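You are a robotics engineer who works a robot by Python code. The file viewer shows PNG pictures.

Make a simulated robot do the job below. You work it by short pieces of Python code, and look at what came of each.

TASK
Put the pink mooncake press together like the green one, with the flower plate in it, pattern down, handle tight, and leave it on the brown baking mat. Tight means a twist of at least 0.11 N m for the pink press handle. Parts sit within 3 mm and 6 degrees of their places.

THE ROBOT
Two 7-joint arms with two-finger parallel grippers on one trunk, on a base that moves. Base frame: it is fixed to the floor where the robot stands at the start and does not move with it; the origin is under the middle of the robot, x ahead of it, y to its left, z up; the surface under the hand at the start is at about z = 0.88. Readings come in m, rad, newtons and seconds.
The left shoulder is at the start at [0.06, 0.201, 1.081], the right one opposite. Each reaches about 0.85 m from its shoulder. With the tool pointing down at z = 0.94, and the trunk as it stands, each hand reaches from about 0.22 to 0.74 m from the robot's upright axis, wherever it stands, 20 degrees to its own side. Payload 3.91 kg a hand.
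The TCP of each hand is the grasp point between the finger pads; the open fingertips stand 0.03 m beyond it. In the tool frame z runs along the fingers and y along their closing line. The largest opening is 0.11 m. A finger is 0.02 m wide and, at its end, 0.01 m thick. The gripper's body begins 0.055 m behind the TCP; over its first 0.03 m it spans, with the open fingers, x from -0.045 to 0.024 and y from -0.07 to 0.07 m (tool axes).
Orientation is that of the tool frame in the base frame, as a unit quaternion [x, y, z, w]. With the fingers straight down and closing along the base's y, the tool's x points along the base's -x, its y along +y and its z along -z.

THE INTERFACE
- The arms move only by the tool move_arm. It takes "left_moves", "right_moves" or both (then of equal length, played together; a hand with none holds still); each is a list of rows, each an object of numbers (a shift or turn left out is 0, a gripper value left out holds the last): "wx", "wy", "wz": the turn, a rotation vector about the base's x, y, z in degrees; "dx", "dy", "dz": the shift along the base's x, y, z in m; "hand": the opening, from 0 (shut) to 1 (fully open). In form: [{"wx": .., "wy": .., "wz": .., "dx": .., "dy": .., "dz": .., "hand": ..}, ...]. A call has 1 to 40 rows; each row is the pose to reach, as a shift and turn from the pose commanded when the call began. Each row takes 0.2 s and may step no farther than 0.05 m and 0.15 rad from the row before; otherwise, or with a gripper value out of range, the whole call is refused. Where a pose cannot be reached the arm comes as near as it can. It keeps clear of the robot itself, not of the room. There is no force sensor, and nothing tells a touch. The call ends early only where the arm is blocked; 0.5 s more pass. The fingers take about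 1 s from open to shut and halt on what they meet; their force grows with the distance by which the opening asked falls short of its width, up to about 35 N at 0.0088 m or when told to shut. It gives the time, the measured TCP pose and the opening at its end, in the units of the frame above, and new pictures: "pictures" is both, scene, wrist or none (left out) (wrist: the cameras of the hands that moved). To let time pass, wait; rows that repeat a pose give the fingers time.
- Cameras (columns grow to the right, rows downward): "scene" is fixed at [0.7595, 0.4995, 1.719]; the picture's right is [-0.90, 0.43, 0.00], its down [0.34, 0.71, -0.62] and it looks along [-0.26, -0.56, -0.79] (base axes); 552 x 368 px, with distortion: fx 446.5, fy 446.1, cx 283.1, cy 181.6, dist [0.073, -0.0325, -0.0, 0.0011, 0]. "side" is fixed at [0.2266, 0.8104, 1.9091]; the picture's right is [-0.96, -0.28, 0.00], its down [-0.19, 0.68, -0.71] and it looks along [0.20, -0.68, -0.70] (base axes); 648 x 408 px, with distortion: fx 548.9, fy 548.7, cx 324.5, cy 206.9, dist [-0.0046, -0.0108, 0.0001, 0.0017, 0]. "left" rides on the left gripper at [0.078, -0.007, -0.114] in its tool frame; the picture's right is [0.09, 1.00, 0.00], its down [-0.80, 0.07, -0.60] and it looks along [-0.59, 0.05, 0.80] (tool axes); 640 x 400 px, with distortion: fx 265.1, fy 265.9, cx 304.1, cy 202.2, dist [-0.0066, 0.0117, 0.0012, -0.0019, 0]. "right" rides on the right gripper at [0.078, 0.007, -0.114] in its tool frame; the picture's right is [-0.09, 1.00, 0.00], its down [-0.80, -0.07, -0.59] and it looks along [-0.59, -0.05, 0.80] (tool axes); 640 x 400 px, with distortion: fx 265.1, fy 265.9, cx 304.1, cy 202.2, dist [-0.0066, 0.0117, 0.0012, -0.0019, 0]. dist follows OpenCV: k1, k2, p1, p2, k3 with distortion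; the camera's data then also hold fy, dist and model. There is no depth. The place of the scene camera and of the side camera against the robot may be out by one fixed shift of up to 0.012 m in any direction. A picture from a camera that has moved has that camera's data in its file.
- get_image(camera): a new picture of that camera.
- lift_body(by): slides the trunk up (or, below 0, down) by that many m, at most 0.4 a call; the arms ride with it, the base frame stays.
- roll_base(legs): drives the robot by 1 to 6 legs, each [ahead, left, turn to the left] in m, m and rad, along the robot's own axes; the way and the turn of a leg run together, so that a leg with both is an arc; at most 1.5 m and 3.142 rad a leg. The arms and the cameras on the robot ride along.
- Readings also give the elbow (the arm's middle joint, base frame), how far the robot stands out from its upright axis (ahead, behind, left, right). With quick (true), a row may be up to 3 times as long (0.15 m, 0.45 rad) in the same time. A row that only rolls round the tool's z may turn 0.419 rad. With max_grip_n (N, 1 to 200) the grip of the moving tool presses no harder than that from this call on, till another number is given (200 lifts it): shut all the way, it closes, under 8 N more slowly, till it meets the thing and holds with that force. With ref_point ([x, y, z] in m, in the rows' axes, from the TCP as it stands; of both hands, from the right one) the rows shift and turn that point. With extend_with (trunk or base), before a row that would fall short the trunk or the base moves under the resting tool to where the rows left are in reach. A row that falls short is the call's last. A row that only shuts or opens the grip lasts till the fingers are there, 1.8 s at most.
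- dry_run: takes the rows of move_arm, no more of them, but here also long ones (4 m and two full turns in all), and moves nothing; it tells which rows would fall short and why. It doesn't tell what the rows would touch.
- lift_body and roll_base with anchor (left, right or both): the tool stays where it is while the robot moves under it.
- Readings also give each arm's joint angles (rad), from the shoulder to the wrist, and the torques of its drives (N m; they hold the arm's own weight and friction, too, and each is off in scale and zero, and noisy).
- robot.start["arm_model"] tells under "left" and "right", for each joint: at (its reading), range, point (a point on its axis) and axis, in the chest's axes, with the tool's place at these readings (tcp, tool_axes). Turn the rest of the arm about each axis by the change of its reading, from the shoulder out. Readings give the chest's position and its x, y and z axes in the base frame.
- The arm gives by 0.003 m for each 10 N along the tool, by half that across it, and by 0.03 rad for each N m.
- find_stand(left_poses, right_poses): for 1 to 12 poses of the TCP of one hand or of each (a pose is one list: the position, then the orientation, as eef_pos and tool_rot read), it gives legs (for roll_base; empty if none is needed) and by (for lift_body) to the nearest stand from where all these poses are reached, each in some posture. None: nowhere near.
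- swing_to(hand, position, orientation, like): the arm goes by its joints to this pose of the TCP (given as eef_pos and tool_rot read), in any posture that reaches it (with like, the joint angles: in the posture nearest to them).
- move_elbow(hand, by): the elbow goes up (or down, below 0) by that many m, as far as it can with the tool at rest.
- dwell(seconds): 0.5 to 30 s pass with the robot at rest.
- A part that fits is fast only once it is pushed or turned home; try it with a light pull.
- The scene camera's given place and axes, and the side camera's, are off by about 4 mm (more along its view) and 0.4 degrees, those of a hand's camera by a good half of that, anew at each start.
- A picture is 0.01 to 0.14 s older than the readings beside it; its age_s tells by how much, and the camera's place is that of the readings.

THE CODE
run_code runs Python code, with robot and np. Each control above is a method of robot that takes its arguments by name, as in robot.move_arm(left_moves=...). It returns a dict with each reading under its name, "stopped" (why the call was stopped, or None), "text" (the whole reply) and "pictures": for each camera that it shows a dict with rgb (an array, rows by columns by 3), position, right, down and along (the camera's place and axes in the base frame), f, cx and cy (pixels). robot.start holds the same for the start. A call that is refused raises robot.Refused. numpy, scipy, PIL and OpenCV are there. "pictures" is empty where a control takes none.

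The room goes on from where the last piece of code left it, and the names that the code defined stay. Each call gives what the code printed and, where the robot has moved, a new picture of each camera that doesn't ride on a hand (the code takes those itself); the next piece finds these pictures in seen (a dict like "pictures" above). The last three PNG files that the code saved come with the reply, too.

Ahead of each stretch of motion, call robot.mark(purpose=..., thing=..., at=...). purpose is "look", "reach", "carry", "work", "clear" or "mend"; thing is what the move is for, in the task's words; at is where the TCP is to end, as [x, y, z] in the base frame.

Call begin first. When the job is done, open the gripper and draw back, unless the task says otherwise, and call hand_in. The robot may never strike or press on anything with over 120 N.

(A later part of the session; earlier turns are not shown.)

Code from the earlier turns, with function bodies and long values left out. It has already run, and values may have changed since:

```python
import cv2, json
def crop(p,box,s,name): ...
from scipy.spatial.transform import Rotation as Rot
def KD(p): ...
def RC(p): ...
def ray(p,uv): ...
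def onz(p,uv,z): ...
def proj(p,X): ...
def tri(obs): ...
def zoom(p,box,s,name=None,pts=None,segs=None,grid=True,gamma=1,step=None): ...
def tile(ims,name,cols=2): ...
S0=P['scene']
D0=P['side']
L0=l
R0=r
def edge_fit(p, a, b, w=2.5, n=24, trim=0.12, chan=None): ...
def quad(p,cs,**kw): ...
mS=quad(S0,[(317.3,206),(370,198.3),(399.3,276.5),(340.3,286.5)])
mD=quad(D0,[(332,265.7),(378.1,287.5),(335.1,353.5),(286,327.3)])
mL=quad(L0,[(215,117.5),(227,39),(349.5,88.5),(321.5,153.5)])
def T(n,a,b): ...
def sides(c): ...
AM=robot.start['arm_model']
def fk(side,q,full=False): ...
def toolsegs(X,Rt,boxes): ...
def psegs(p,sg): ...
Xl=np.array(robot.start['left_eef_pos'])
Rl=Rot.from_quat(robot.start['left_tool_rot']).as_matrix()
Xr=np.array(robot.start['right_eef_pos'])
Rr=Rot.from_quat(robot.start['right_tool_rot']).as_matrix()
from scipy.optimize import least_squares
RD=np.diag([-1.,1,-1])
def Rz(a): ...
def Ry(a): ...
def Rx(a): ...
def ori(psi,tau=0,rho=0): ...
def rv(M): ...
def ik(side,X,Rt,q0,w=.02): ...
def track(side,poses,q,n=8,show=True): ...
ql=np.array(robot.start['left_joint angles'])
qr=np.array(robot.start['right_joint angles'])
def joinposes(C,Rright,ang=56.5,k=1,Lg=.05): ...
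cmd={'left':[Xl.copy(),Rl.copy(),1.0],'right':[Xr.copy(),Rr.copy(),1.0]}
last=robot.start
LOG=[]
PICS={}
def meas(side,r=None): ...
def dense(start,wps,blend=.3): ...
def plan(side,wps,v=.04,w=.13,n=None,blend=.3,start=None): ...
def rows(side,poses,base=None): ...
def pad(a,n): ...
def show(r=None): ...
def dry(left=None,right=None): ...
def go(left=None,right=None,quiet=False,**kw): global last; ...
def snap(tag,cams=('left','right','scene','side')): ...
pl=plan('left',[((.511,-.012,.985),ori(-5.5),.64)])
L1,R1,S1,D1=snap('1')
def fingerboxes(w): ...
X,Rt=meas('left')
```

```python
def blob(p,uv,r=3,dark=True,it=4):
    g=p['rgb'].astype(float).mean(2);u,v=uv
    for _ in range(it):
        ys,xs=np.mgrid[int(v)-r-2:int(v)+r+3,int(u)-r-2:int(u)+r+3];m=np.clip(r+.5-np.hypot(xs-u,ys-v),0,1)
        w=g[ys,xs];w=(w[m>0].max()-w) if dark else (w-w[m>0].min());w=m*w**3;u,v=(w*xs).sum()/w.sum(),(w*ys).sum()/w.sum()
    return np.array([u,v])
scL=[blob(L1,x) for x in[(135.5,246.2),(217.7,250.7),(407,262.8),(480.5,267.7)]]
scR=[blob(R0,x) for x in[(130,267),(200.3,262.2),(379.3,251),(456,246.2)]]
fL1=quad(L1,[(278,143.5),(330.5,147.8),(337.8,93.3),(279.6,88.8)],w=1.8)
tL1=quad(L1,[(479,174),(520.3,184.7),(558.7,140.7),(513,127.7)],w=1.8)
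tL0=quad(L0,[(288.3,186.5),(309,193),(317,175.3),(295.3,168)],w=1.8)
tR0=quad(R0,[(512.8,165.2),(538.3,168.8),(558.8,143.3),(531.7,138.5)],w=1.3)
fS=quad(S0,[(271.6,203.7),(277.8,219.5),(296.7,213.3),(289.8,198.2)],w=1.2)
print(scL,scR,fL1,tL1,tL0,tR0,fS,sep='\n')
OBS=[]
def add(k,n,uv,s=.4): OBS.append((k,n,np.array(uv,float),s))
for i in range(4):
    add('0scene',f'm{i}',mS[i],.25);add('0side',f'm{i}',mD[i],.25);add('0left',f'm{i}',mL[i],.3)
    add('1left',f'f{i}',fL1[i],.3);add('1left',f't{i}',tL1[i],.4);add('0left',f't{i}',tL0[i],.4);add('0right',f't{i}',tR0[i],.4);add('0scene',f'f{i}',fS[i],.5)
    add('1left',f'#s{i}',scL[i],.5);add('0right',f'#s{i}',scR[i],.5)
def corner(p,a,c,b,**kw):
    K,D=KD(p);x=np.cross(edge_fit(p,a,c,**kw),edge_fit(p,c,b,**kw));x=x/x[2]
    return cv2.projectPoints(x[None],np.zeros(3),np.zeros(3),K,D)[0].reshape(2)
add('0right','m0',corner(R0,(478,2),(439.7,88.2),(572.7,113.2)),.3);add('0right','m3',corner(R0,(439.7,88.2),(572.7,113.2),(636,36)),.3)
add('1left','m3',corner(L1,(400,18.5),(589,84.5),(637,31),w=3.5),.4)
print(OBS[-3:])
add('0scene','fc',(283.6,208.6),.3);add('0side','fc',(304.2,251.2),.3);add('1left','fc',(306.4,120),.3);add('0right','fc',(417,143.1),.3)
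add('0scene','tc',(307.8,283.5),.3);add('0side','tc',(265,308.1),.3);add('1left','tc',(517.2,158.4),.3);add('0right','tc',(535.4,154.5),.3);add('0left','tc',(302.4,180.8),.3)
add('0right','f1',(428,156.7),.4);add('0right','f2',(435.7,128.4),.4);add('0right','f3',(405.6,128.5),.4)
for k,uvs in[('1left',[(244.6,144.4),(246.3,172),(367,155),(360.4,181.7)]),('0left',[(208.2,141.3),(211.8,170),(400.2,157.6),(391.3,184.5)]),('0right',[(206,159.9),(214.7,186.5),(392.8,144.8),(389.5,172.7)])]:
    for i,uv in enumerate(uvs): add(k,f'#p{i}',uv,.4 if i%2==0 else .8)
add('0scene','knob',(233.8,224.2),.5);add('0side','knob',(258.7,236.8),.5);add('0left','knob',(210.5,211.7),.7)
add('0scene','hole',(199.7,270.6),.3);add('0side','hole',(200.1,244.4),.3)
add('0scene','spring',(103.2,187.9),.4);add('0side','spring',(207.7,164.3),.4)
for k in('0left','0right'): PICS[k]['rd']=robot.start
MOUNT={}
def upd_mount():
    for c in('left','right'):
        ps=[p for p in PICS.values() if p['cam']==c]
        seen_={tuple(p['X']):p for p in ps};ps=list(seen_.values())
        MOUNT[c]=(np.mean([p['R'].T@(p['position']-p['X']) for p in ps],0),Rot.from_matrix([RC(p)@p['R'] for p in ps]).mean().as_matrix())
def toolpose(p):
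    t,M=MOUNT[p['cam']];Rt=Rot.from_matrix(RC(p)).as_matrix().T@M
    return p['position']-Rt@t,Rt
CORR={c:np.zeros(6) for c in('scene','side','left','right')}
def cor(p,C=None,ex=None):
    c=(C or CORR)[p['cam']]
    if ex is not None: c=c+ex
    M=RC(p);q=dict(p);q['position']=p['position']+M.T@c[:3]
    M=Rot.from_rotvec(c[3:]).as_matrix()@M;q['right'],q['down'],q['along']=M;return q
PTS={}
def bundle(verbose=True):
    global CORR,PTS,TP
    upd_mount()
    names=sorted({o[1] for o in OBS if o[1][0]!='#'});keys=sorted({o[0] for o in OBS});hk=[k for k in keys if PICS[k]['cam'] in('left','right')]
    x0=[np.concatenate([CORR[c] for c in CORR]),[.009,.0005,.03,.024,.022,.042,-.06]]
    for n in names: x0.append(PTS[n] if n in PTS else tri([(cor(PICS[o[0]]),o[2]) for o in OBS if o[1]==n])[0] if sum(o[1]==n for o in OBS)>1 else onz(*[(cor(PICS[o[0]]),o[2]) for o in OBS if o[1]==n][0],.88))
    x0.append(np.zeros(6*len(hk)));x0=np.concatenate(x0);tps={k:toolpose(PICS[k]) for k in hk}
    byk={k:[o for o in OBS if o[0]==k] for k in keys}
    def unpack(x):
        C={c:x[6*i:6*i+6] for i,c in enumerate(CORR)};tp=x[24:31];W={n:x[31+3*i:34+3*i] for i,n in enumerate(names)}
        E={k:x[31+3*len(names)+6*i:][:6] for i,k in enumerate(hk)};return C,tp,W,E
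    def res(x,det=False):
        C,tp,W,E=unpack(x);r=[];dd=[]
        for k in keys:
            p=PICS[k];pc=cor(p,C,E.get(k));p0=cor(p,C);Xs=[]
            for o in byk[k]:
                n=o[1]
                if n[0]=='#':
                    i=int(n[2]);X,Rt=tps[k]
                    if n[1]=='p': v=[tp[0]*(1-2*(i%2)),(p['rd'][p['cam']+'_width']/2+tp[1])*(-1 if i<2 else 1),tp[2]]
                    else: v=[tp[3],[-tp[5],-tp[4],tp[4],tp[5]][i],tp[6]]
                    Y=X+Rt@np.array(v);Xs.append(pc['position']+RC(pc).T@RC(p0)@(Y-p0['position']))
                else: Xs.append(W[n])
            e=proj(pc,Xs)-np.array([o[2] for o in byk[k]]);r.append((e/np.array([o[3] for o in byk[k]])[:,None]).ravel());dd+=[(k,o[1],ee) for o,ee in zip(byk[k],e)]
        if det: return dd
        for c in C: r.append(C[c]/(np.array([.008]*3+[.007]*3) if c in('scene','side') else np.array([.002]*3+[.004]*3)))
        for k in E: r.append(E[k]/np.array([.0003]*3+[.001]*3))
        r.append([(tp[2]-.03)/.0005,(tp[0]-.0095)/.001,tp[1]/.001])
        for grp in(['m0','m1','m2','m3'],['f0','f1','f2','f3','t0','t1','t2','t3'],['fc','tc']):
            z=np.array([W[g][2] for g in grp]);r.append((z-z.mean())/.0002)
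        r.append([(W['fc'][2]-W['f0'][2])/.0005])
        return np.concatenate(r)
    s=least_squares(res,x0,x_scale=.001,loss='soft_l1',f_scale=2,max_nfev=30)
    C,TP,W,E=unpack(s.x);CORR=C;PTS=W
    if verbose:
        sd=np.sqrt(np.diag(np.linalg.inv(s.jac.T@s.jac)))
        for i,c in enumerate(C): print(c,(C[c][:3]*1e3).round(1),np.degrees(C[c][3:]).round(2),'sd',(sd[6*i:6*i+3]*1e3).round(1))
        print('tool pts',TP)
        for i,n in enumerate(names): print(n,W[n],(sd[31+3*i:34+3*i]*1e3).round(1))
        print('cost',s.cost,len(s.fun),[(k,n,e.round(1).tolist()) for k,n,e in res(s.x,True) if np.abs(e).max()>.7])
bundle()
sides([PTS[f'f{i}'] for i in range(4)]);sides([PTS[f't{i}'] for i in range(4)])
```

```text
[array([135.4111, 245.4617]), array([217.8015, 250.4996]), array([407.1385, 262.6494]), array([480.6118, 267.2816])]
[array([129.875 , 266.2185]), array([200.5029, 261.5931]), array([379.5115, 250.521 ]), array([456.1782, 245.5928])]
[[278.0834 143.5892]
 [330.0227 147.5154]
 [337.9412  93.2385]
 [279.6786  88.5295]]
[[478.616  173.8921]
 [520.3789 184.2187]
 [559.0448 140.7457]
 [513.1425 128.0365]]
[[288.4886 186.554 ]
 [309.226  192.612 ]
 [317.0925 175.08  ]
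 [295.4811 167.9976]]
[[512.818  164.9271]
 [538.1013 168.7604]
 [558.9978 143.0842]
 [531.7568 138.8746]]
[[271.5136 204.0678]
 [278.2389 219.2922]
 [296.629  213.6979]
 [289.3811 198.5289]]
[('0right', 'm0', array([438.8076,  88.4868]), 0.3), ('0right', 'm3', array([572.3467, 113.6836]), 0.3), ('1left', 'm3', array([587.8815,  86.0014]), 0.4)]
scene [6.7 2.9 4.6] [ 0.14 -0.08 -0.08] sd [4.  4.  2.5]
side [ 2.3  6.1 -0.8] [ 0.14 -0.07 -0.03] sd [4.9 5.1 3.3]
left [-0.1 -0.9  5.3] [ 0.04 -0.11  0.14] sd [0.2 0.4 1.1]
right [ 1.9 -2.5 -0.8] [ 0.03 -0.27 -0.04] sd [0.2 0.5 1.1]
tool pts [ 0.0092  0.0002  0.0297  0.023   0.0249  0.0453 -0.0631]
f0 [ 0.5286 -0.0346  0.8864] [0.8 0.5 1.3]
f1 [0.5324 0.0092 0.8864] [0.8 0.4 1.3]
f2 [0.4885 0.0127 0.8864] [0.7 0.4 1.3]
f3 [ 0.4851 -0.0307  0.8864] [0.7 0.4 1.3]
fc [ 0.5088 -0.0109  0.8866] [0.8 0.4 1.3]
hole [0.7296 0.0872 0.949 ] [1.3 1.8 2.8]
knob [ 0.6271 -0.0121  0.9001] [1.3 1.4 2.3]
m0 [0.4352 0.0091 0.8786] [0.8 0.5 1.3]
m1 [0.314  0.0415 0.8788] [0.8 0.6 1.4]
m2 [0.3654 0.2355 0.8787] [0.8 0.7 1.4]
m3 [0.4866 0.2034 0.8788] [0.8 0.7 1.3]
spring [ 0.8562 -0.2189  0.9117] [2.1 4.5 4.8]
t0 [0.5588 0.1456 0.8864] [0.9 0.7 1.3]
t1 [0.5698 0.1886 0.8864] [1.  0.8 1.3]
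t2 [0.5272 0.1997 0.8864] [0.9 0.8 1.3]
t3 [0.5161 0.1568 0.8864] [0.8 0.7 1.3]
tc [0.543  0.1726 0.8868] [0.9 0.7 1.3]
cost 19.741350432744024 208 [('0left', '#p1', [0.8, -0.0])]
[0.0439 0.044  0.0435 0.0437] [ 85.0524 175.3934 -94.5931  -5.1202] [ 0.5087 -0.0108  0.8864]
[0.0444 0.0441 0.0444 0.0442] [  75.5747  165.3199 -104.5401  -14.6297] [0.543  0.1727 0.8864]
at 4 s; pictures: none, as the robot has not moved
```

```python
def depth_below(p,X,uv):
    hs=np.linspace(0,.02,201);e=np.linalg.norm(proj(cor(p),[X-[0,0,h] for h in hs])-uv,axis=1);return hs[e.argmin()],e.min()
print(depth_below(L1,PTS['t3'],(506.3,124.6)),depth_below(L1,PTS['t0'],(473.3,168.5)),depth_below(L1,PTS['f3'],(280,85.6)),depth_below(R0,PTS['t0'],(509.7,162)),depth_below(R0,PTS['f3'],(403.5,126.3)))
g=plan('left',[((.5087,-.0109,.930),ori(-4.9),.56)])
go(left=g)
L2,=snap('2',['left'])
print(toolpose(L2)[0])
zoom(L2,(200,70,420,220),5,'a.png',pts=proj(cor(L2),[PTS[f'f{i}'] for i in range(4)]))
```

```text
(np.float64(0.0081), np.float64(0.37564325594055464)) (np.float64(0.009300000000000001), np.float64(0.262383579614855)) (np.float64(0.0079), np.float64(0.11156555247524243)) (np.float64(0.0083), np.float64(0.4768624500700726)) (np.float64(0.0105), np.float64(0.10385369828162176))
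t 4.7 stopped None
left  [ 0.5091 -0.0127  0.93  ] err mm [ 0.4 -1.8  0. ] deg [ 0.12  0.11 -0.03] w 0.0622 
      q [-0.429, 0.951, 0.045, 1.396, -0.422, 0.998, 0.637] tq [-3.59, -19.7, 1.54, -3.37, -0.13, -0.05, 0.01] elb [0.3083, 0.1613, 1.3071]
right [ 0.409  -0.175   1.1414] err mm [-0.2 -0.5 -0.2] deg [0.   0.11 0.  ] w 0.1101 
      q [-0.171, 0.204, 0.18, 1.663, -0.368, 1.414, 0.435] tq [-3.75, -6.04, 1.22, -8.13, 0.04, -0.08, -0.04] elb [0.127, -0.3025, 1.3983]
chest [0.0028, 0.0003, 1.0799] [-0.0013, 0.0034, -0.0]
[ 0.5086 -0.0136  0.9286]
at 5 s; pictures: scene, side, a.png
```

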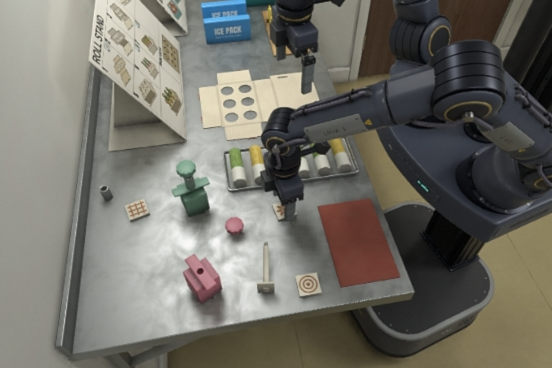

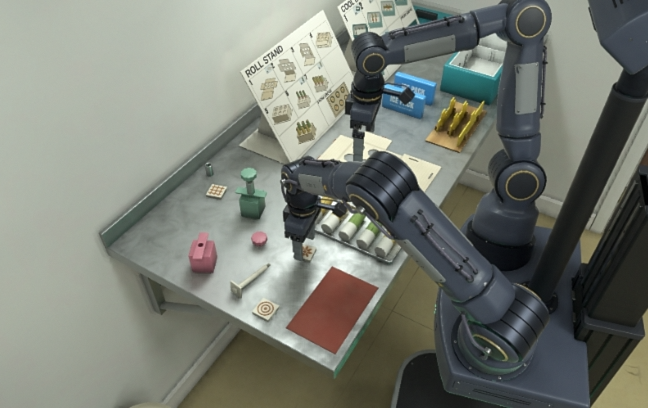

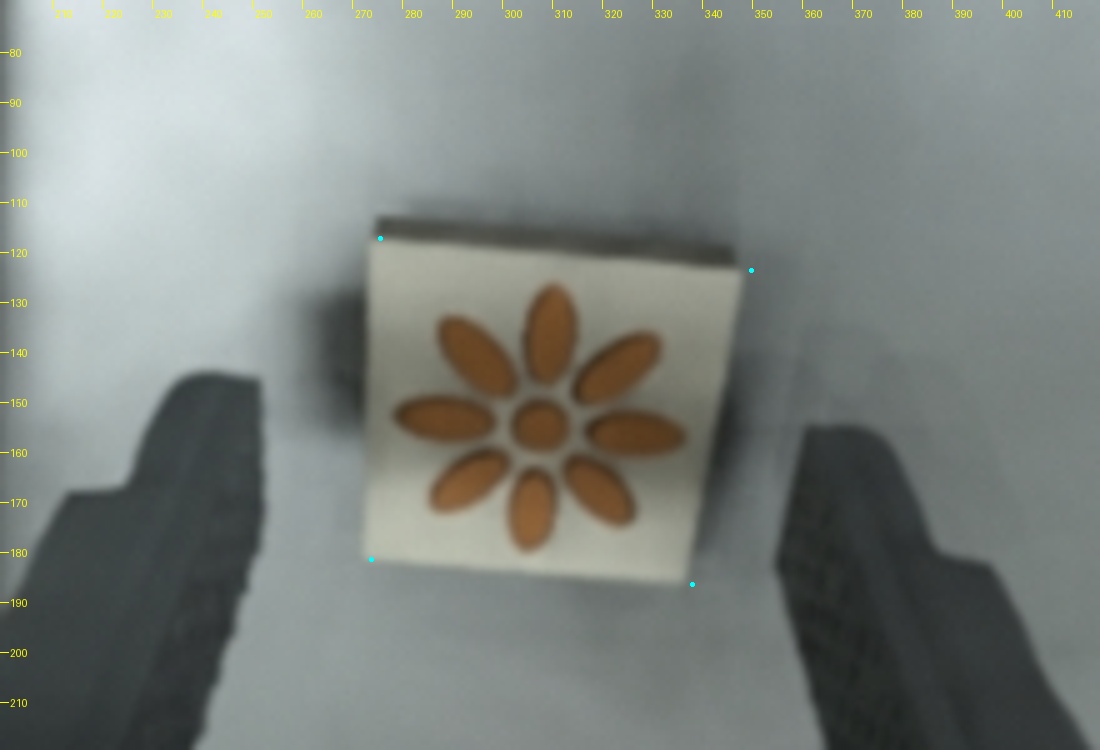

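```python
r_=robot.get_image(camera='left');print(r_['text'],r_['taken'])
L2b,=snap('2',['left'])
print(L2['position'],L2b['position'],L2['along'],L2b['along'],L2['age_s'],L2b['age_s'])
print(quad(L2,[(272,181),(337,186),(348,123),(274,117)],w=1.8))
f2=quad(L2b,[(272,181),(337,186),(348,123),(274,117)],w=1.8);print(f2)
print(toolpose(L2b)[0], fk('left',last['left_joint angles'])[0])
```

```text
taken 
[ 0.4309 -0.0149  1.0438] [ 0.4309 -0.0149  1.0438] [ 0.5935  0.0034 -0.8048] [ 0.5935  0.0034 -0.8048] 0.045 0.045
[[272.3038 181.3691]
 [336.4192 186.3584]
 [348.4551 123.4877]
 [273.367  117.0502]]
[[272.2858 181.3658]
 [336.4402 186.3778]
 [348.4246 123.4715]
 [273.3875 117.0536]]
[ 0.5086 -0.0136  0.9286] [ 0.5062 -0.0115  0.9305]
at 5 s; pictures: none, as the robot has not moved
```

```python
MOUNT0={c:(MOUNT[c][0].copy(),MOUNT[c][1].copy()) for c in MOUNT}
def toolpose(p):
    t,M=MOUNT[p['cam']];Rc=Rot.from_matrix(RC(p)).as_matrix().T@M
    Rt=Rot.from_matrix([Rc,p['R']]).mean().as_matrix()
    return (p['position']-Rt@t+p['X'])/2,Rt
def nominal(p,pose=None):
    if p['cam'] in('scene','side'): return p
    if pose is None:
        if p.get('_n') is None or p['_n'][0] is not MOUNT[p['cam']]: p['_n']=(MOUNT[p['cam']],toolpose(p))
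        pose=p['_n'][1]
    X,Rt=pose;t,M=MOUNT0[p['cam']];q=dict(p);q['position']=X+Rt@t;q['right'],q['down'],q['along']=M@Rt.T;return q
def cor(p,C=None,ex=None,pose=None):
    c=(C or CORR)[p['cam']]
    if ex is not None: c=c+ex
    q=dict(nominal(p,pose));M=RC(q);q['position']=q['position']+M.T@c[:3]
    M=Rot.from_rotvec(c[3:]).as_matrix()@M;q['right'],q['down'],q['along']=M;return q
def intool(p): return cor(p,pose=(np.zeros(3),np.eye(3)))
for i in range(4): add('2left',f'f{i}',f2[i],.3)
add('2left','fc',(307.5,154.7),.4)
for i,uv in enumerate([(251.9,145.2),(252.7,172),(360.7,154.5),(354.8,182)]): add('2left',f'#p{i}',uv,.4 if i%2==0 else .8)
bundle()
def fit_square(p,uv,a=.044,x0=None):
    loc=np.array([[1,-1,0],[1,1,0],[-1,1,0],[-1,-1,0]])*a/2
    def f(x): return (proj(p,loc@Rot.from_rotvec(x[3:]).as_matrix().T+x[:3])-uv).ravel()
    s=least_squares(f,x0,x_scale=[.001]*3+[.01]*3);return s.x,np.abs(s.fun).max()
x,e=fit_square(intool(L2),f2,x0=np.array([0,0,.04,0,np.pi,0]));print(x[:3],Rot.from_rotvec(x[3:]).as_matrix().round(3),e)
print(toolpose(L2)[0],depth_below(L2,PTS['f3'],(274.7,112.4)))
```

```text
scene [6.4 2.7 4.7] [ 0.13 -0.09 -0.09] sd [4.  4.  2.5]
side [ 2.2  5.6 -0.6] [ 0.13 -0.07 -0.03] sd [4.9 5.1 3.3]
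left [-0.  -1.   5.1] [ 0.06 -0.07  0.14] sd [0.2 0.4 1. ]
right [ 2.  -2.5 -1.1] [ 0.06 -0.24 -0.04] sd [0.2 0.4 1. ]
tool pts [ 0.0092  0.0003  0.0297  0.0229  0.025   0.0455 -0.063 ]
f0 [ 0.5287 -0.0347  0.887 ] [0.7 0.3 1.2]
f1 [0.5325 0.0091 0.887 ] [0.7 0.3 1.2]
f2 [0.4886 0.0127 0.887 ] [0.6 0.3 1.2]
f3 [ 0.485 -0.031  0.887] [0.6 0.3 1.2]
fc [ 0.5088 -0.0111  0.8872] [0.7 0.3 1.2]
hole [0.7296 0.087  0.9496] [1.2 1.8 2.7]
knob [ 0.6271 -0.0123  0.9008] [1.2 1.4 2.3]
m0 [0.4353 0.0089 0.8792] [0.7 0.5 1.2]
m1 [0.3141 0.0412 0.8793] [0.7 0.6 1.2]
m2 [0.3655 0.2351 0.8792] [0.7 0.7 1.2]
m3 [0.4867 0.2031 0.8793] [0.7 0.7 1.2]
spring [ 0.856  -0.2188  0.9125] [2.1 4.5 4.8]
t0 [0.5588 0.1453 0.887 ] [0.8 0.6 1.2]
t1 [0.5699 0.1882 0.887 ] [0.9 0.7 1.2]
t2 [0.5273 0.1993 0.887 ] [0.8 0.7 1.2]
t3 [0.5161 0.1564 0.887 ] [0.7 0.6 1.2]
tc [0.5431 0.1723 0.8873] [0.8 0.6 1.2]
cost 24.899836395639483 232 [('0left', '#p0', [0.8, 0.0]), ('0left', '#p1', [0.9, -0.0]), ('0right', '#p1', [0.3, -0.7]), ('2left', '#p1', [-0.2, 1.1]), ('2left', '#p3', [-0.7, -0.8])]
[0.0001 0.0015 0.0422] [[-1.     0.005  0.001]
 [ 0.005  1.    -0.002]
 [-0.001 -0.002 -1.   ]] 0.11635421837628712
[ 0.5089 -0.013   0.9295] (np.float64(0.0073), np.float64(0.6640843209589644))
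at 5 s; pictures: none, as the robot has not moved
```

```python
X=cmd['left'][0]+np.array([0,.0013,-.019])
g=plan('left',[(X,ori(-5.0),.5)],n=3)
g+=[(X,ori(-5.0),.5),(X,ori(-5.0),0.)]
go(left=g)
L3,=snap('3',['left'])
f3=quad(L3,proj(intool(L3),np.array([[-1,-1,0],[-1,1,0],[1,1,0],[1,-1,0]])*.022+[0,0,.023]),w=2.5)
x,e=fit_square(intool(L3),f3,x0=np.array([0,0,.03,0,np.pi,0]));print(x[:3],Rot.from_rotvec(x[3:]).as_matrix().round(3),e)
zoom(L3,(200,90,420,240),5,'a.png',pts=f3)
```

```text
t 6.7 stopped None
left  [ 0.5077 -0.0115  0.9115] err mm [-1.  -1.9  0.5] deg [ 0.1  -0.23 -0.04] w 0.0431 
      q [-0.422, 0.974, 0.035, 1.417, -0.433, 0.946, 0.644] tq [-3.61, -19.05, 1.55, -3.49, -0.06, 0.14, 0.05] elb [0.3139, 0.1602, 1.2995]
right [ 0.4089 -0.175   1.1414] err mm [-0.3 -0.5 -0.2] deg [0.   0.11 0.  ] w 0.1101 
      q [-0.171, 0.204, 0.18, 1.663, -0.368, 1.414, 0.435] tq [-3.47, -5.8, 1.18, -8.56, 0.02, -0.04, -0.04] elb [0.127, -0.3025, 1.3983]
chest [0.0028, 0.0003, 1.0799] [-0.0013, 0.0034, -0.0]
[-0.0013  0.0002  0.0246] [[-1.     0.001  0.014]
 [ 0.001  1.     0.007]
 [-0.014  0.007 -1.   ]] 0.28219220214407414
at 7 s; pictures: scene, side, a.png
```

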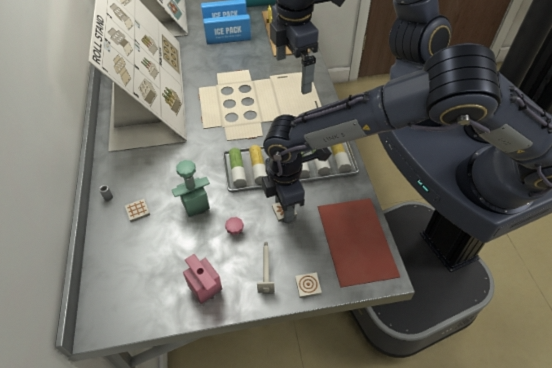

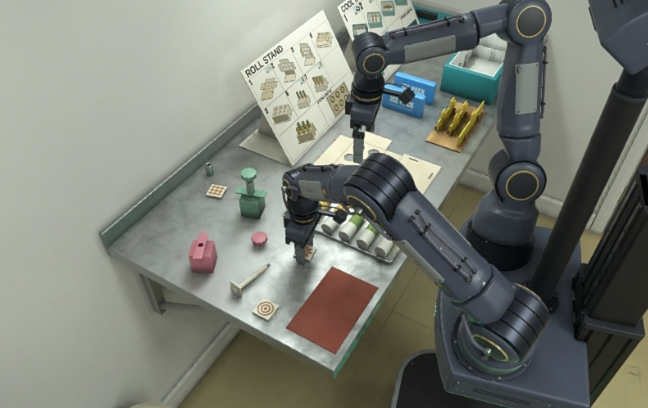

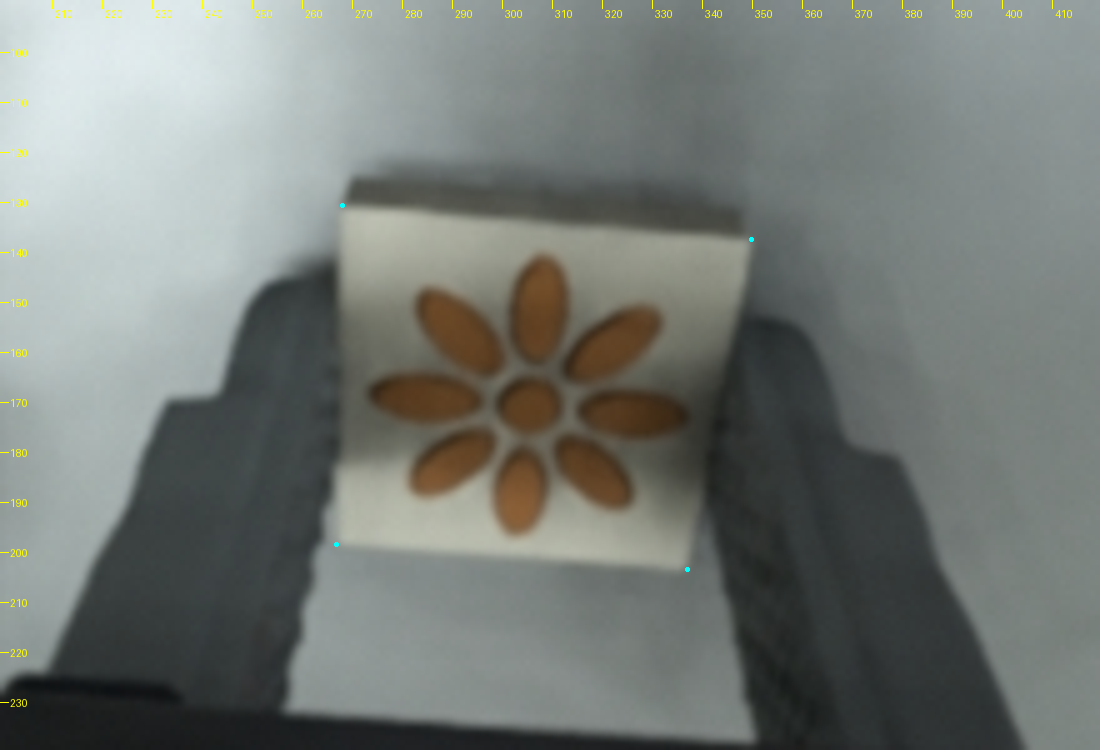

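```python
def ctri(*a): 
    X,e=tri([(cor(p),uv) for p,uv in a]);print(X,[x.tolist() for x in e]);return X
h1=ctri((S0,(256.5,282.4)),(D0,(230.2,280.5)),(R0,(499.7,214.3)),(L0,(282.3,224.3)))
h2=ctri((S0,(273.7,282.4)),(D0,(240.4,287.4)),(R0,(515.5,198.8)),(L0,(290,213.3)))
tip=ctri((S0,(265.4,242.2)),(D0,(268.7,264.2)),(L0,(239.8,190.3)))
sh=ctri((S0,(265.4,245.6)),(D0,(266.3,266)),(L0,(243.3,192.3)))
print(np.linalg.norm(h1-h2),np.degrees(np.arctan2(*(h2-h1)[[1,0]])))
hm=(h1+h2)/2;d=hm-tip;print(hm,np.degrees(np.arctan2(d[1],d[0])),np.linalg.norm(d[:2]))
ZT=.878
def capsules(side,q):
    X,Rt,pts,ax=fk(side,q,True);f=lambda v:X+Rt@np.array(v)
    return [(pts[1],pts[3],.065),(pts[3],pts[5],.05),(pts[5],f([0,0,-.12]),.05),(f([0,-.055,-.08]),f([0,.055,-.08]),.035),(f([-.025,0,-.08]),f([-.025,0,-.1]),.03),(f([.04,0,-.13]),f([.085,0,-.12]),.022),(f([0,-.03,-.05]),f([0,-.03,.02]),.016),(f([0,.03,-.05]),f([0,.03,.02]),.016)]
def segd(a,b,c,d):
    t=np.linspace(0,1,12)[:,None];P_=a+(b-a)*t;Q=c+(d-c)*t;return np.linalg.norm(P_[:,None]-Q[None],axis=2).min()
OBST={'green':((.683,-.114,.88),(.683,-.114,1.0),.04),'easel':((.645,-.315,.88),(.788,-.352,1.14),.005)}
def sim(left=None,right=None,verbose=True):
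    q={s:np.array(last[s+'_joint angles']) for s in cmd};n=max(len(left or []),len(right or []));out=[];ob={}
    for i in range(n):
        for s,pl in(('left',left),('right',right)):
            if pl: X,Rt,h=pl[min(i,len(pl)-1)];q[s]=ik(s,X,Rt,q[s])[0]
        A,B=capsules('left',q['left']),capsules('right',q['right'])
        out.append(min(segd(a[0],a[1],b[0],b[1])-a[2]-b[2] for a in A for b in B))
        for k,o in OBST.items(): ob[k]=min(ob.get(k,9),min(segd(a[0],a[1],np.array(o[0]),np.array(o[1]))-a[2]-o[2] for a in A+B))
        ob['table']=min(ob.get('table',9),min(min(a[0][2],a[1][2])-a[2]-ZT for a in A+B))
    print('arm-arm mm',np.round(np.array(out)*1e3).astype(int),{k:round(v*1e3) for k,v in ob.items()},{s:q[s].round(2) for s in q})
ANG=51.5
Rj=ori(80,55,180);u=Rj@np.array([np.sin(np.radians(ANG)),0,np.cos(np.radians(ANG))])
xl=Rj[:,1]*np.sign(-Rj[0,1]);RLJ=np.c_[xl,np.cross(-u,xl),-u];print(u,RLJ)
CJ=np.array([.50,.14,1.02]);XLJ=CJ+u*.033
pl=plan('left',[(cmd['left'][0]+[0,.005,.07],None),(XLJ,RLJ)],blend=.45)
psi=66.
dirh=np.array([np.cos(np.radians(psi)),np.sin(np.radians(psi)),0])
G=np.array([hm[0],hm[1],0])-dirh*.045;G[2]=ZT+.012;print('G',G)
Rp=ori(psi,45,180);XP=G-Rp[:,2]*(.026+.06)
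pr=plan('right',[((.47,-.15,1.10),ori(-55,10),.6),(XP,Rp,.36)],blend=.5)
print(len(pl),len(pr));sim(pl,pr);dry(pl,pr)
```

```text
[0.6377 0.1382 0.9119] [[0.1, 0.4], [0.0, -0.3], [0.1, -0.1], [-0.1, -0.0]]
[0.6073 0.152  0.9123] [[0.3, -0.0], [0.0, 0.4], [0.0, 0.2], [-0.4, 0.3]]
[0.5802 0.0475 0.882 ] [[-0.1, 0.1], [0.1, -0.1], [0.1, -0.1]]
[0.5837 0.0549 0.8827] [[-0.2, -0.1], [0.1, -0.1], [0.3, -0.2]]
0.03343792256040931 155.7352967778742
[0.6225 0.1451 0.9121] 66.5582525120223 0.10643831462427145
[0.1665 0.9443 0.284 ] [[-0.9848  0.0493 -0.1665]
 [ 0.1736  0.2797 -0.9443]
 [-0.     -0.9588 -0.284 ]]
G [0.6042 0.104  0.89  ]
13 20
arm-arm mm [ 76  68  88 104 111 124 140 159 163 167 172 164 155 144 134 122 106  93  86  82] {'green': 41, 'easel': 269, 'table': 16} {'left': array([ 0.68,  0.9 ,  0.64,  1.35,  0.38,  1.4 , -0.42]), 'right': array([-0.07,  0.93,  0.26,  1.5 ,  0.27,  0.37,  1.89])}
dry 20 every row is in reach
at 7 s; pictures: scene, side
```

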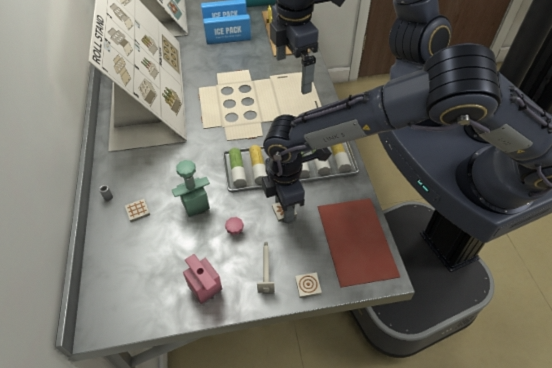

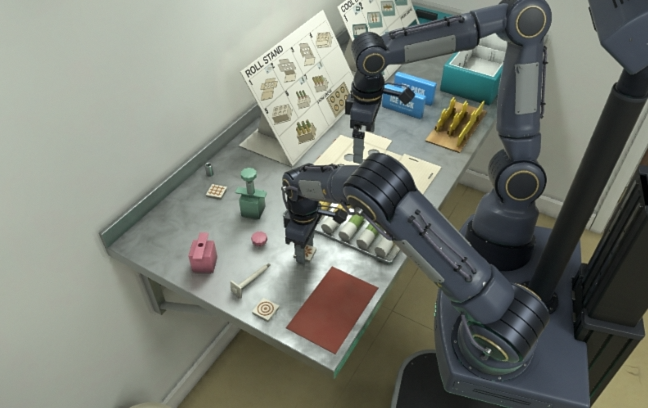

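```python
robot.mark(purpose='reach',thing='plunger of the pink press (left hand lifts the flower plate)',at=(G-Rp[:,2]*.026).tolist())
go(pl,pr)
L4,R4,S4,D4=snap('4')
zoom(R4,(0,0,640,400),2,'a.png');zoom(L4,(0,0,640,400),2,'b.png')
```

```text
t 11.8 stopped None
left  [0.5058 0.1699 1.0288] err mm [ 0.3 -1.3 -0.6] deg [-0.27 -0.03  0.16] w 0.0431 
      q [0.67, 0.878, 0.621, 1.374, 0.403, 1.396, -0.435] tq [-3.62, -19.11, 4.27, -2.33, 0.89, 0.49, 0.12] elb [0.2654, 0.4305, 1.2285]
right [0.5803 0.0483 0.95  ] err mm [ 0.8 -0.2 -0.8] deg [-0.08  0.25 -0.02] w 0.0398 
      q [-0.082, 0.922, 0.253, 1.511, 0.291, 0.365, 1.881] tq [-6.93, -11.3, 2.33, -6.47, 0.26, -0.22, -0.04] elb [0.3288, -0.251, 1.2806]
chest [0.0022, 0.0009, 1.0813] [-0.0013, 0.0034, -0.0]
at 12 s; pictures: scene, side, a.png, b.png
```

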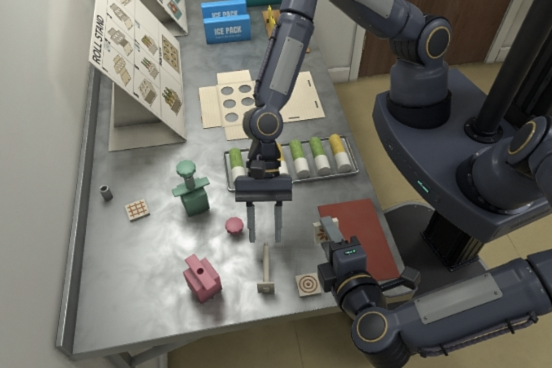

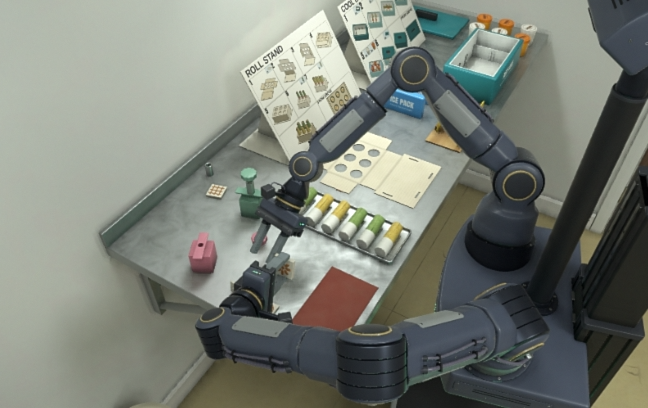

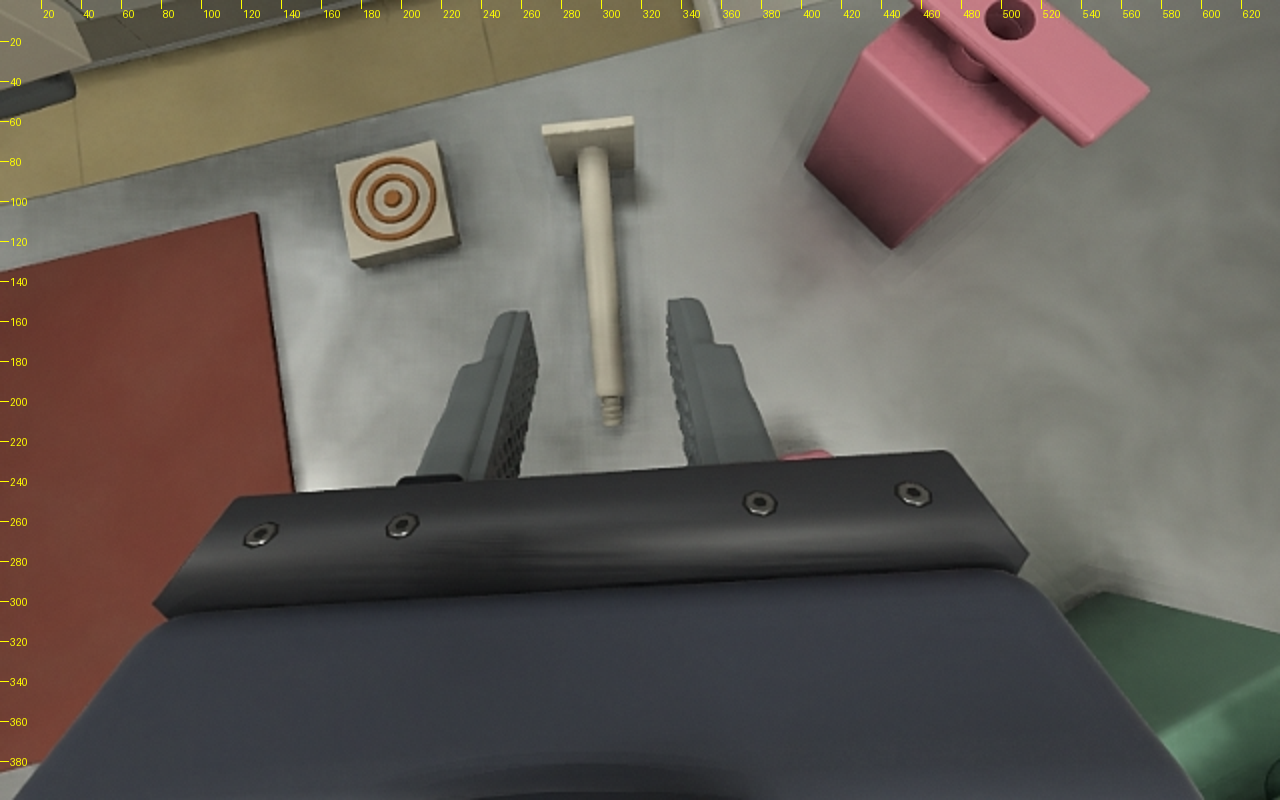

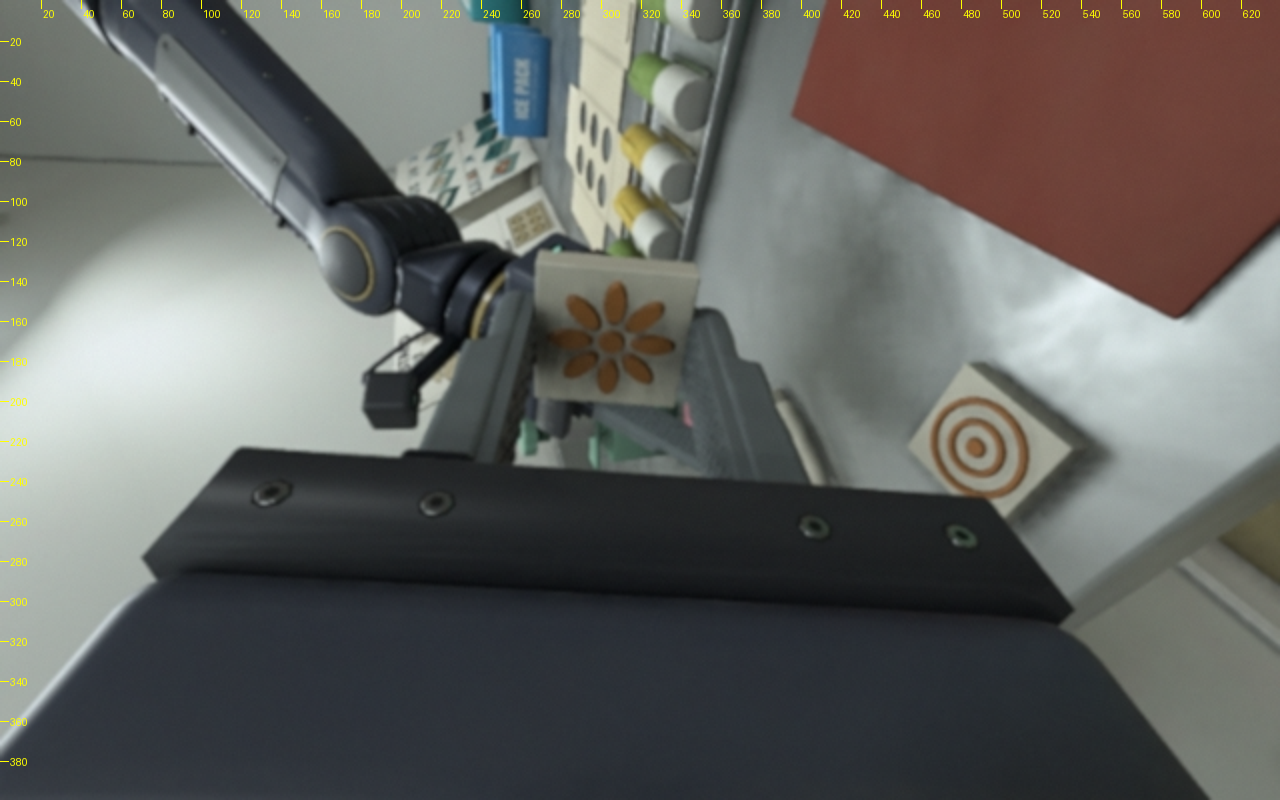

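```python
tile([zoom(R4,(262,48,327,113),10),zoom(R4,(272,165,337,230),10),zoom(R4,(162,66,235,139),9),zoom(R4,(395,0,580,130),3.5)],'a.png')
tile([zoom(R4,(240,140,360,200),8),zoom(L4,(445,170,545,260),8)],'b.png',1)
```

```text
at 12 s; pictures: a.png, b.png
```

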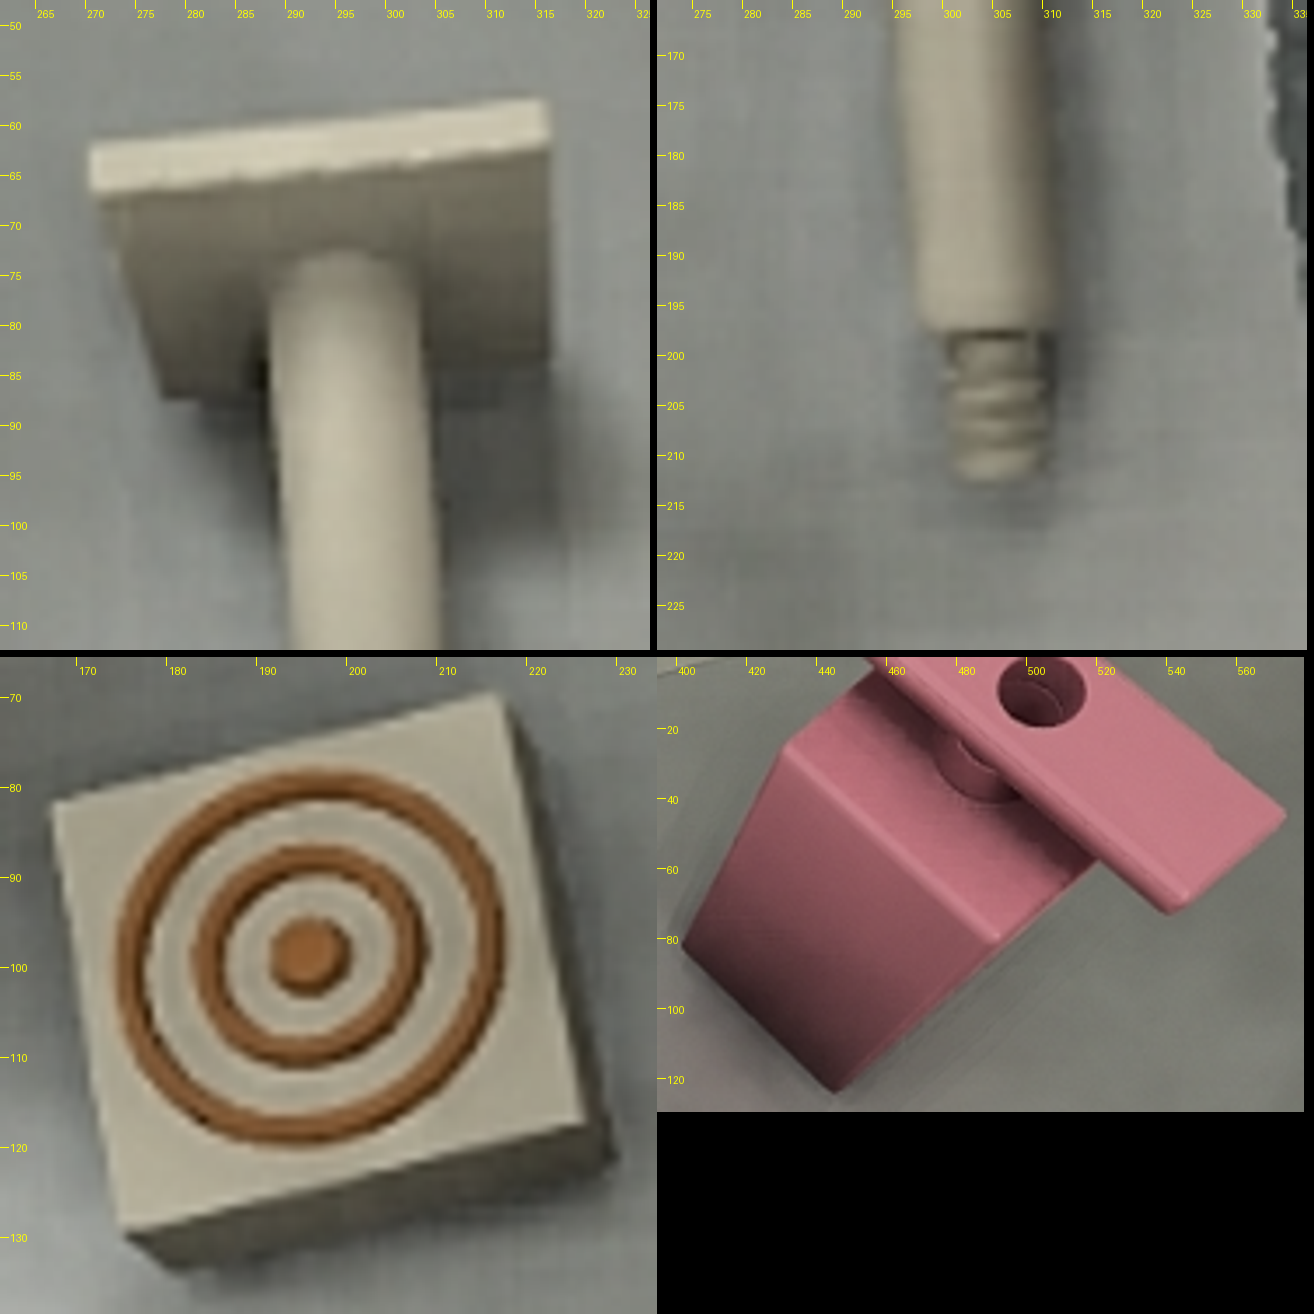

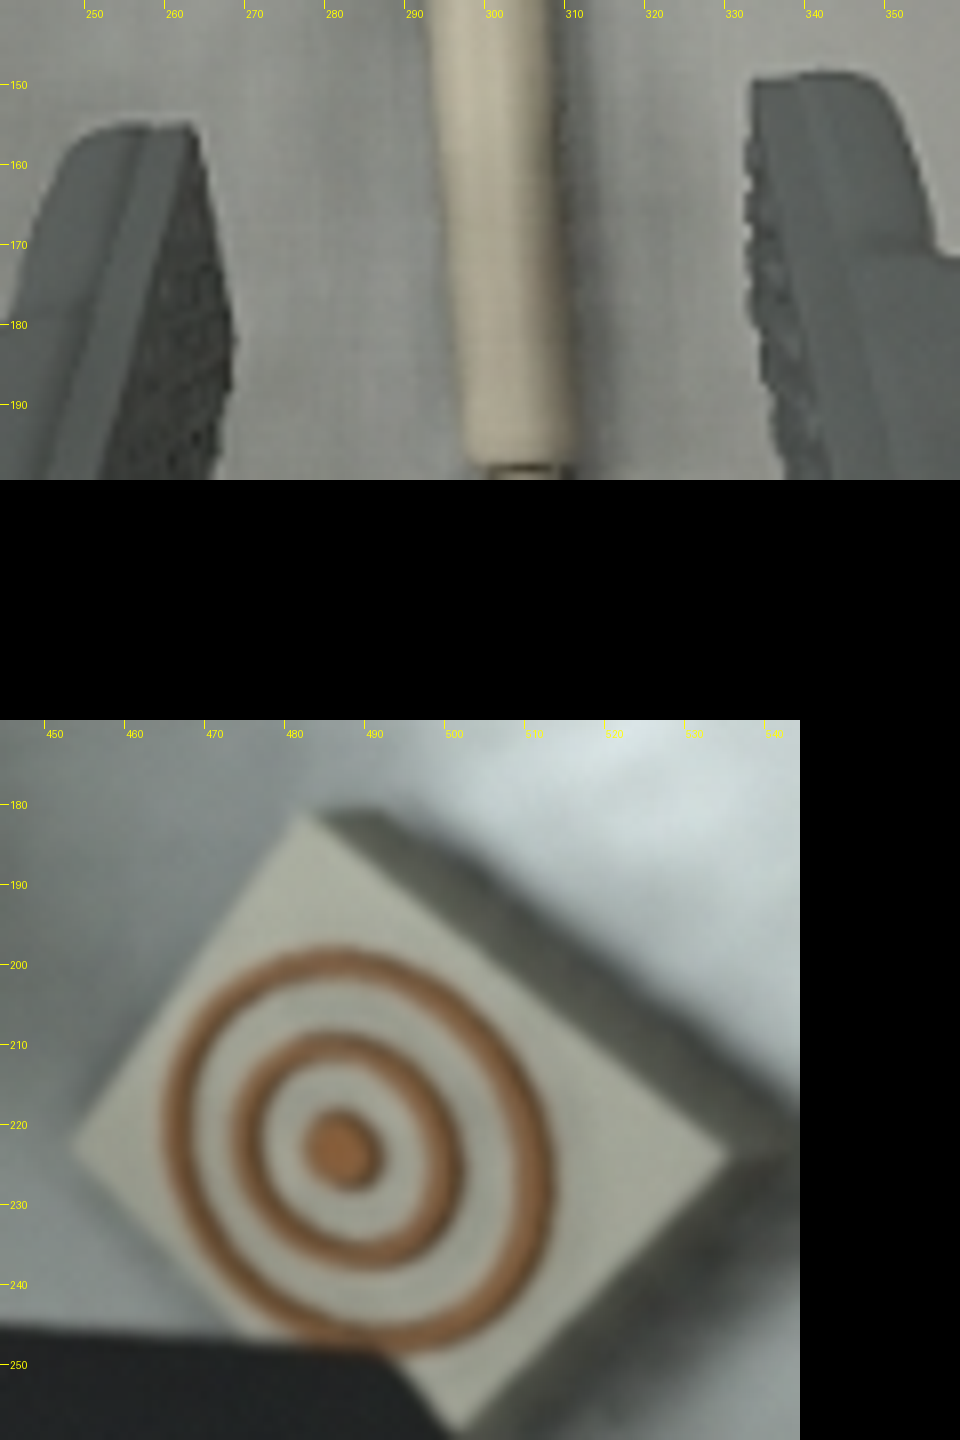

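```python
def addnear(k,names,uvs,s=.4):
    p=PICS[k];pr_=proj(cor(p),[PTS[n] for n in names])
    for uv in uvs:
        i=np.linalg.norm(pr_-uv,axis=1).argmin();print(k,names[i],(pr_[i]-uv).round(1));add(k,names[i],uv,s)
TN=['t0','t1','t2','t3','tc'];MN=['m0','m1','m2','m3']
addnear('4right',TN,list(quad(R4,[(167,81.5),(217,69),(226.7,117),(175,129)],w=1.5))+[(195.8,98.6)],.3)
addnear('4right',MN,[corner(R4,(20,130),(128.5,105),(145,230))],.6)
addnear('4left',TN,[(453,222.5),(482.3,180.3),(536,224),(501.7,259),(487.4,223.2)],.5)
addnear('4left',MN,[corner(L4,(411,6),(395,57),(589,158),w=3),corner(L4,(395,57),(589,158),(636,113),w=3)],.7)
for i,uv in enumerate([(263.7,154.6),(269,181.5),(333.4,149.2),(332.7,176)]): add('4right',f'#p{i}',uv,.4 if i%2==0 else 1)
add('4right','hole',(504.3,8.9),.5)
for n,obs in {'h1':[('0scene',(256.5,282.4)),('0side',(230.2,280.5)),('0right',(499.7,214.3)),('0left',(282.3,224.3)),('4right',(270.4,64.3))],'h2':[('0scene',(273.7,282.4)),('0side',(240.4,287.4)),('0right',(515.5,198.8)),('0left',(290,213.3)),('4right',(316.3,59.6))],'tip':[('0scene',(265.4,242.2)),('0side',(268.7,264.2)),('0left',(239.8,190.3)),('4right',(305.3,212.3))]}.items():
    for k,uv in obs: add(k,n,uv,.5)
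bundle()
print(depth_below(R4,PTS['t0'],(230.3,121.3)),depth_below(R4,PTS['t3'],(181.5,134.3)))
def fitpl(p,obs,x0,free,prior=None):
    # plunger frame: origin = centre of head's rod-side face, z towards the tip
    pass
c=cor(R4)
def f(x):
    Rr_=Rot.from_rotvec(x[3:6]).as_matrix()@RP0;a,t,Ls,Lt=x[6:]
    loc=np.array([[a/2,-a/2,-t],[a/2,a/2,-t],[a/2,-a/2,0],[a/2,a/2,0],[-a/2,-a/2,0],[-a/2,a/2,0],[0,0,Ls],[0,0,Lt],[a/2,-a/2,-t/2],[a/2,a/2,-t/2]])@Rr_.T+x[:3]
    uv=np.array([(270.3,61.8),(316.2,57.1),(270.6,67),(316.4,62.1),(277.7,87.3),(316.5,83.2),(304.5,197.7),(305.3,212.3)])
    return np.r_[(proj(c,loc[:8])-uv).ravel()/.3,(loc[8]-PTS['h1'])/.0005,(loc[9]-PTS['h2'])/.0005,(loc[7]-PTS['tip'])/.001,(loc[4,2]-loc[5,2])/.0001]
zz=-dirh*np.cos(.11)-np.array([0,0,np.sin(.11)]);yy=np.array([dirh[1],-dirh[0],0]);RP0=np.c_[np.cross(yy,zz),yy,zz];print(RP0)
s=least_squares(f,[.622,.145,.895,0,0,0,.034,.004,.1,.11],x_scale=.001);print(s.x,s.fun.round(1))
PLX=s.x[:3];PLR=Rot.from_rotvec(s.x[3:6]).as_matrix()@RP0;print(PLR,np.degrees(np.arctan2(-PLR[1,2],-PLR[0,2])),np.degrees(np.arcsin(PLR[2,2])),'lowest',PLX[2]-s.x[6]/2*PLR[2,0])
for v,(a,b) in[(100,(290,305.2)),(190,(297.4,311)),(206,(300.6,310))]: print('dia',np.linalg.norm(onz(c,(a,v),.893 if v==100 else .883)-onz(c,(b,v),.893 if v==100 else .883)))
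```

```text
4right t2 [-0.4  0.4]
4right t1 [-0.2  0.1]
4right t0 [0.4 0.6]
4right t3 [0.1 0.8]
4right tc [0.3 0.8]
4right m3 [0.  0.6]
4left t0 [4.9 1.8]
4left t3 [5.9 1.1]
4left t2 [9.2 2.1]
4left t1 [-1.  10.3]
4left tc [6.6 1.9]
4left m0 [ 3.6 -0.9]
4left m3 [11.2  1.5]
scene [6.3 1.3 4.8] [ 0.08 -0.13 -0.12] sd [3.7 3.3 2.1]
side [ 1.3  4.6 -0.3] [ 0.1  -0.15 -0.04] sd [4.6 4.7 2.8]
left [ 0.1 -0.3  2.7] [ 0.01 -0.01  0.11] sd [0.2 0.3 0.5]
right [ 2.1 -1.9 -3.5] [ 0.06 -0.2  -0.02] sd [0.2 0.4 0.5]
tool pts [ 0.0093  0.0009  0.0294  0.0231  0.0253  0.046  -0.0647]
f0 [ 0.5279 -0.0352  0.8895] [0.4 0.3 0.4]
f1 [0.5317 0.0086 0.8895] [0.4 0.3 0.4]
f2 [0.4878 0.0123 0.8894] [0.3 0.3 0.4]
f3 [ 0.4843 -0.0314  0.8895] [0.3 0.3 0.4]
fc [ 0.5079 -0.0115  0.8898] [0.3 0.3 0.5]
h1 [0.6329 0.1366 0.9131] [1.1 0.6 0.9]
h2 [0.6095 0.1515 0.9149] [0.9 0.6 0.9]
hole [0.7285 0.0861 0.952 ] [0.7 0.5 0.7]
knob [ 0.6261 -0.013   0.9034] [1.  1.3 1.9]
m0 [0.4347 0.0083 0.8818] [0.4 0.4 0.5]
m1 [0.3134 0.0406 0.8819] [0.5 0.5 0.5]
m2 [0.365  0.2344 0.8818] [0.6 0.6 0.5]
m3 [0.4861 0.2022 0.8819] [0.4 0.4 0.4]
spring [ 0.8544 -0.2194  0.9149] [1.8 4.2 4.3]
t0 [0.558  0.1446 0.8895] [0.3 0.4 0.4]
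t1 [0.5689 0.1873 0.8892] [0.4 0.5 0.5]
t2 [0.5268 0.1983 0.8895] [0.4 0.4 0.4]
t3 [0.5156 0.1558 0.8895] [0.3 0.4 0.4]
tc [0.5424 0.1714 0.89  ] [0.3 0.4 0.4]
tip [0.5787 0.0463 0.8847] [0.4 0.4 1.2]
cost 451.89068473436373 308 [('0left', '#p0', [1.2, 0.1]), ('0left', '#p1', [1.3, 0.0]), ('0left', 'h1', [-0.2, -2.1]), ('0left', 'h2', [-0.2, 1.3]), ('0right', '#p1', [0.6, -1.0]), ('0right', 'h1', [0.1, -2.4]), ('0right', 'h2', [-0.3, 1.7]), ('0scene', 'h1', [1.9, -0.5]), ('0scene', 'h2', [-1.1, 0.7]), ('0side', 'h1', [1.8, 0.2]), ('0side', 'h2', [-1.3, 0.2]), ('2left', '#p1', [-0.4, 1.1]), ('2left', '#p3', [-0.3, -0.8]), ('4left', 't1', [-6.8, 7.1]), ('4right', '#p3', [1.1, 0.5]), ('4right', 'h1', [41.0, -1.0]), ('4right', 'h2', [-43.1, 0.7])]
(np.float64(0.008700000000000001), np.float64(0.6448003372827777)) (np.float64(0.010700000000000001), np.float64(0.8114622244979774))
[[ 0.0447  0.9135 -0.4043]
 [ 0.1003 -0.4067 -0.908 ]
 [-0.994   0.     -0.1098]]
[ 0.6154  0.1259  0.9262  0.6349 -0.2457 -0.0028  0.028   0.0073  0.1014  0.1151] [ 10.8  -3.   -8.4   1.3  14.7  17.9  -7.3  23.2 -17.4 -18.9   1.6 -17.7   2.7  -0.2   3.5  -8.8 -51.2  12.9  12.6  47.  -39.2   7.4   1.9   6.3 -40.3   9. ]
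[[ 0.2627  0.9165 -0.3018]
 [ 0.6605 -0.3988 -0.6362]
 [-0.7034 -0.0322 -0.7101]] 64.62304029778467 -45.24238592008661 lowest 0.9360704661521185
dia 0.012100416900289278
dia 0.010767274402560627
dia 0.007372873905614503
at 12 s; pictures: none, as the robot has not moved
```

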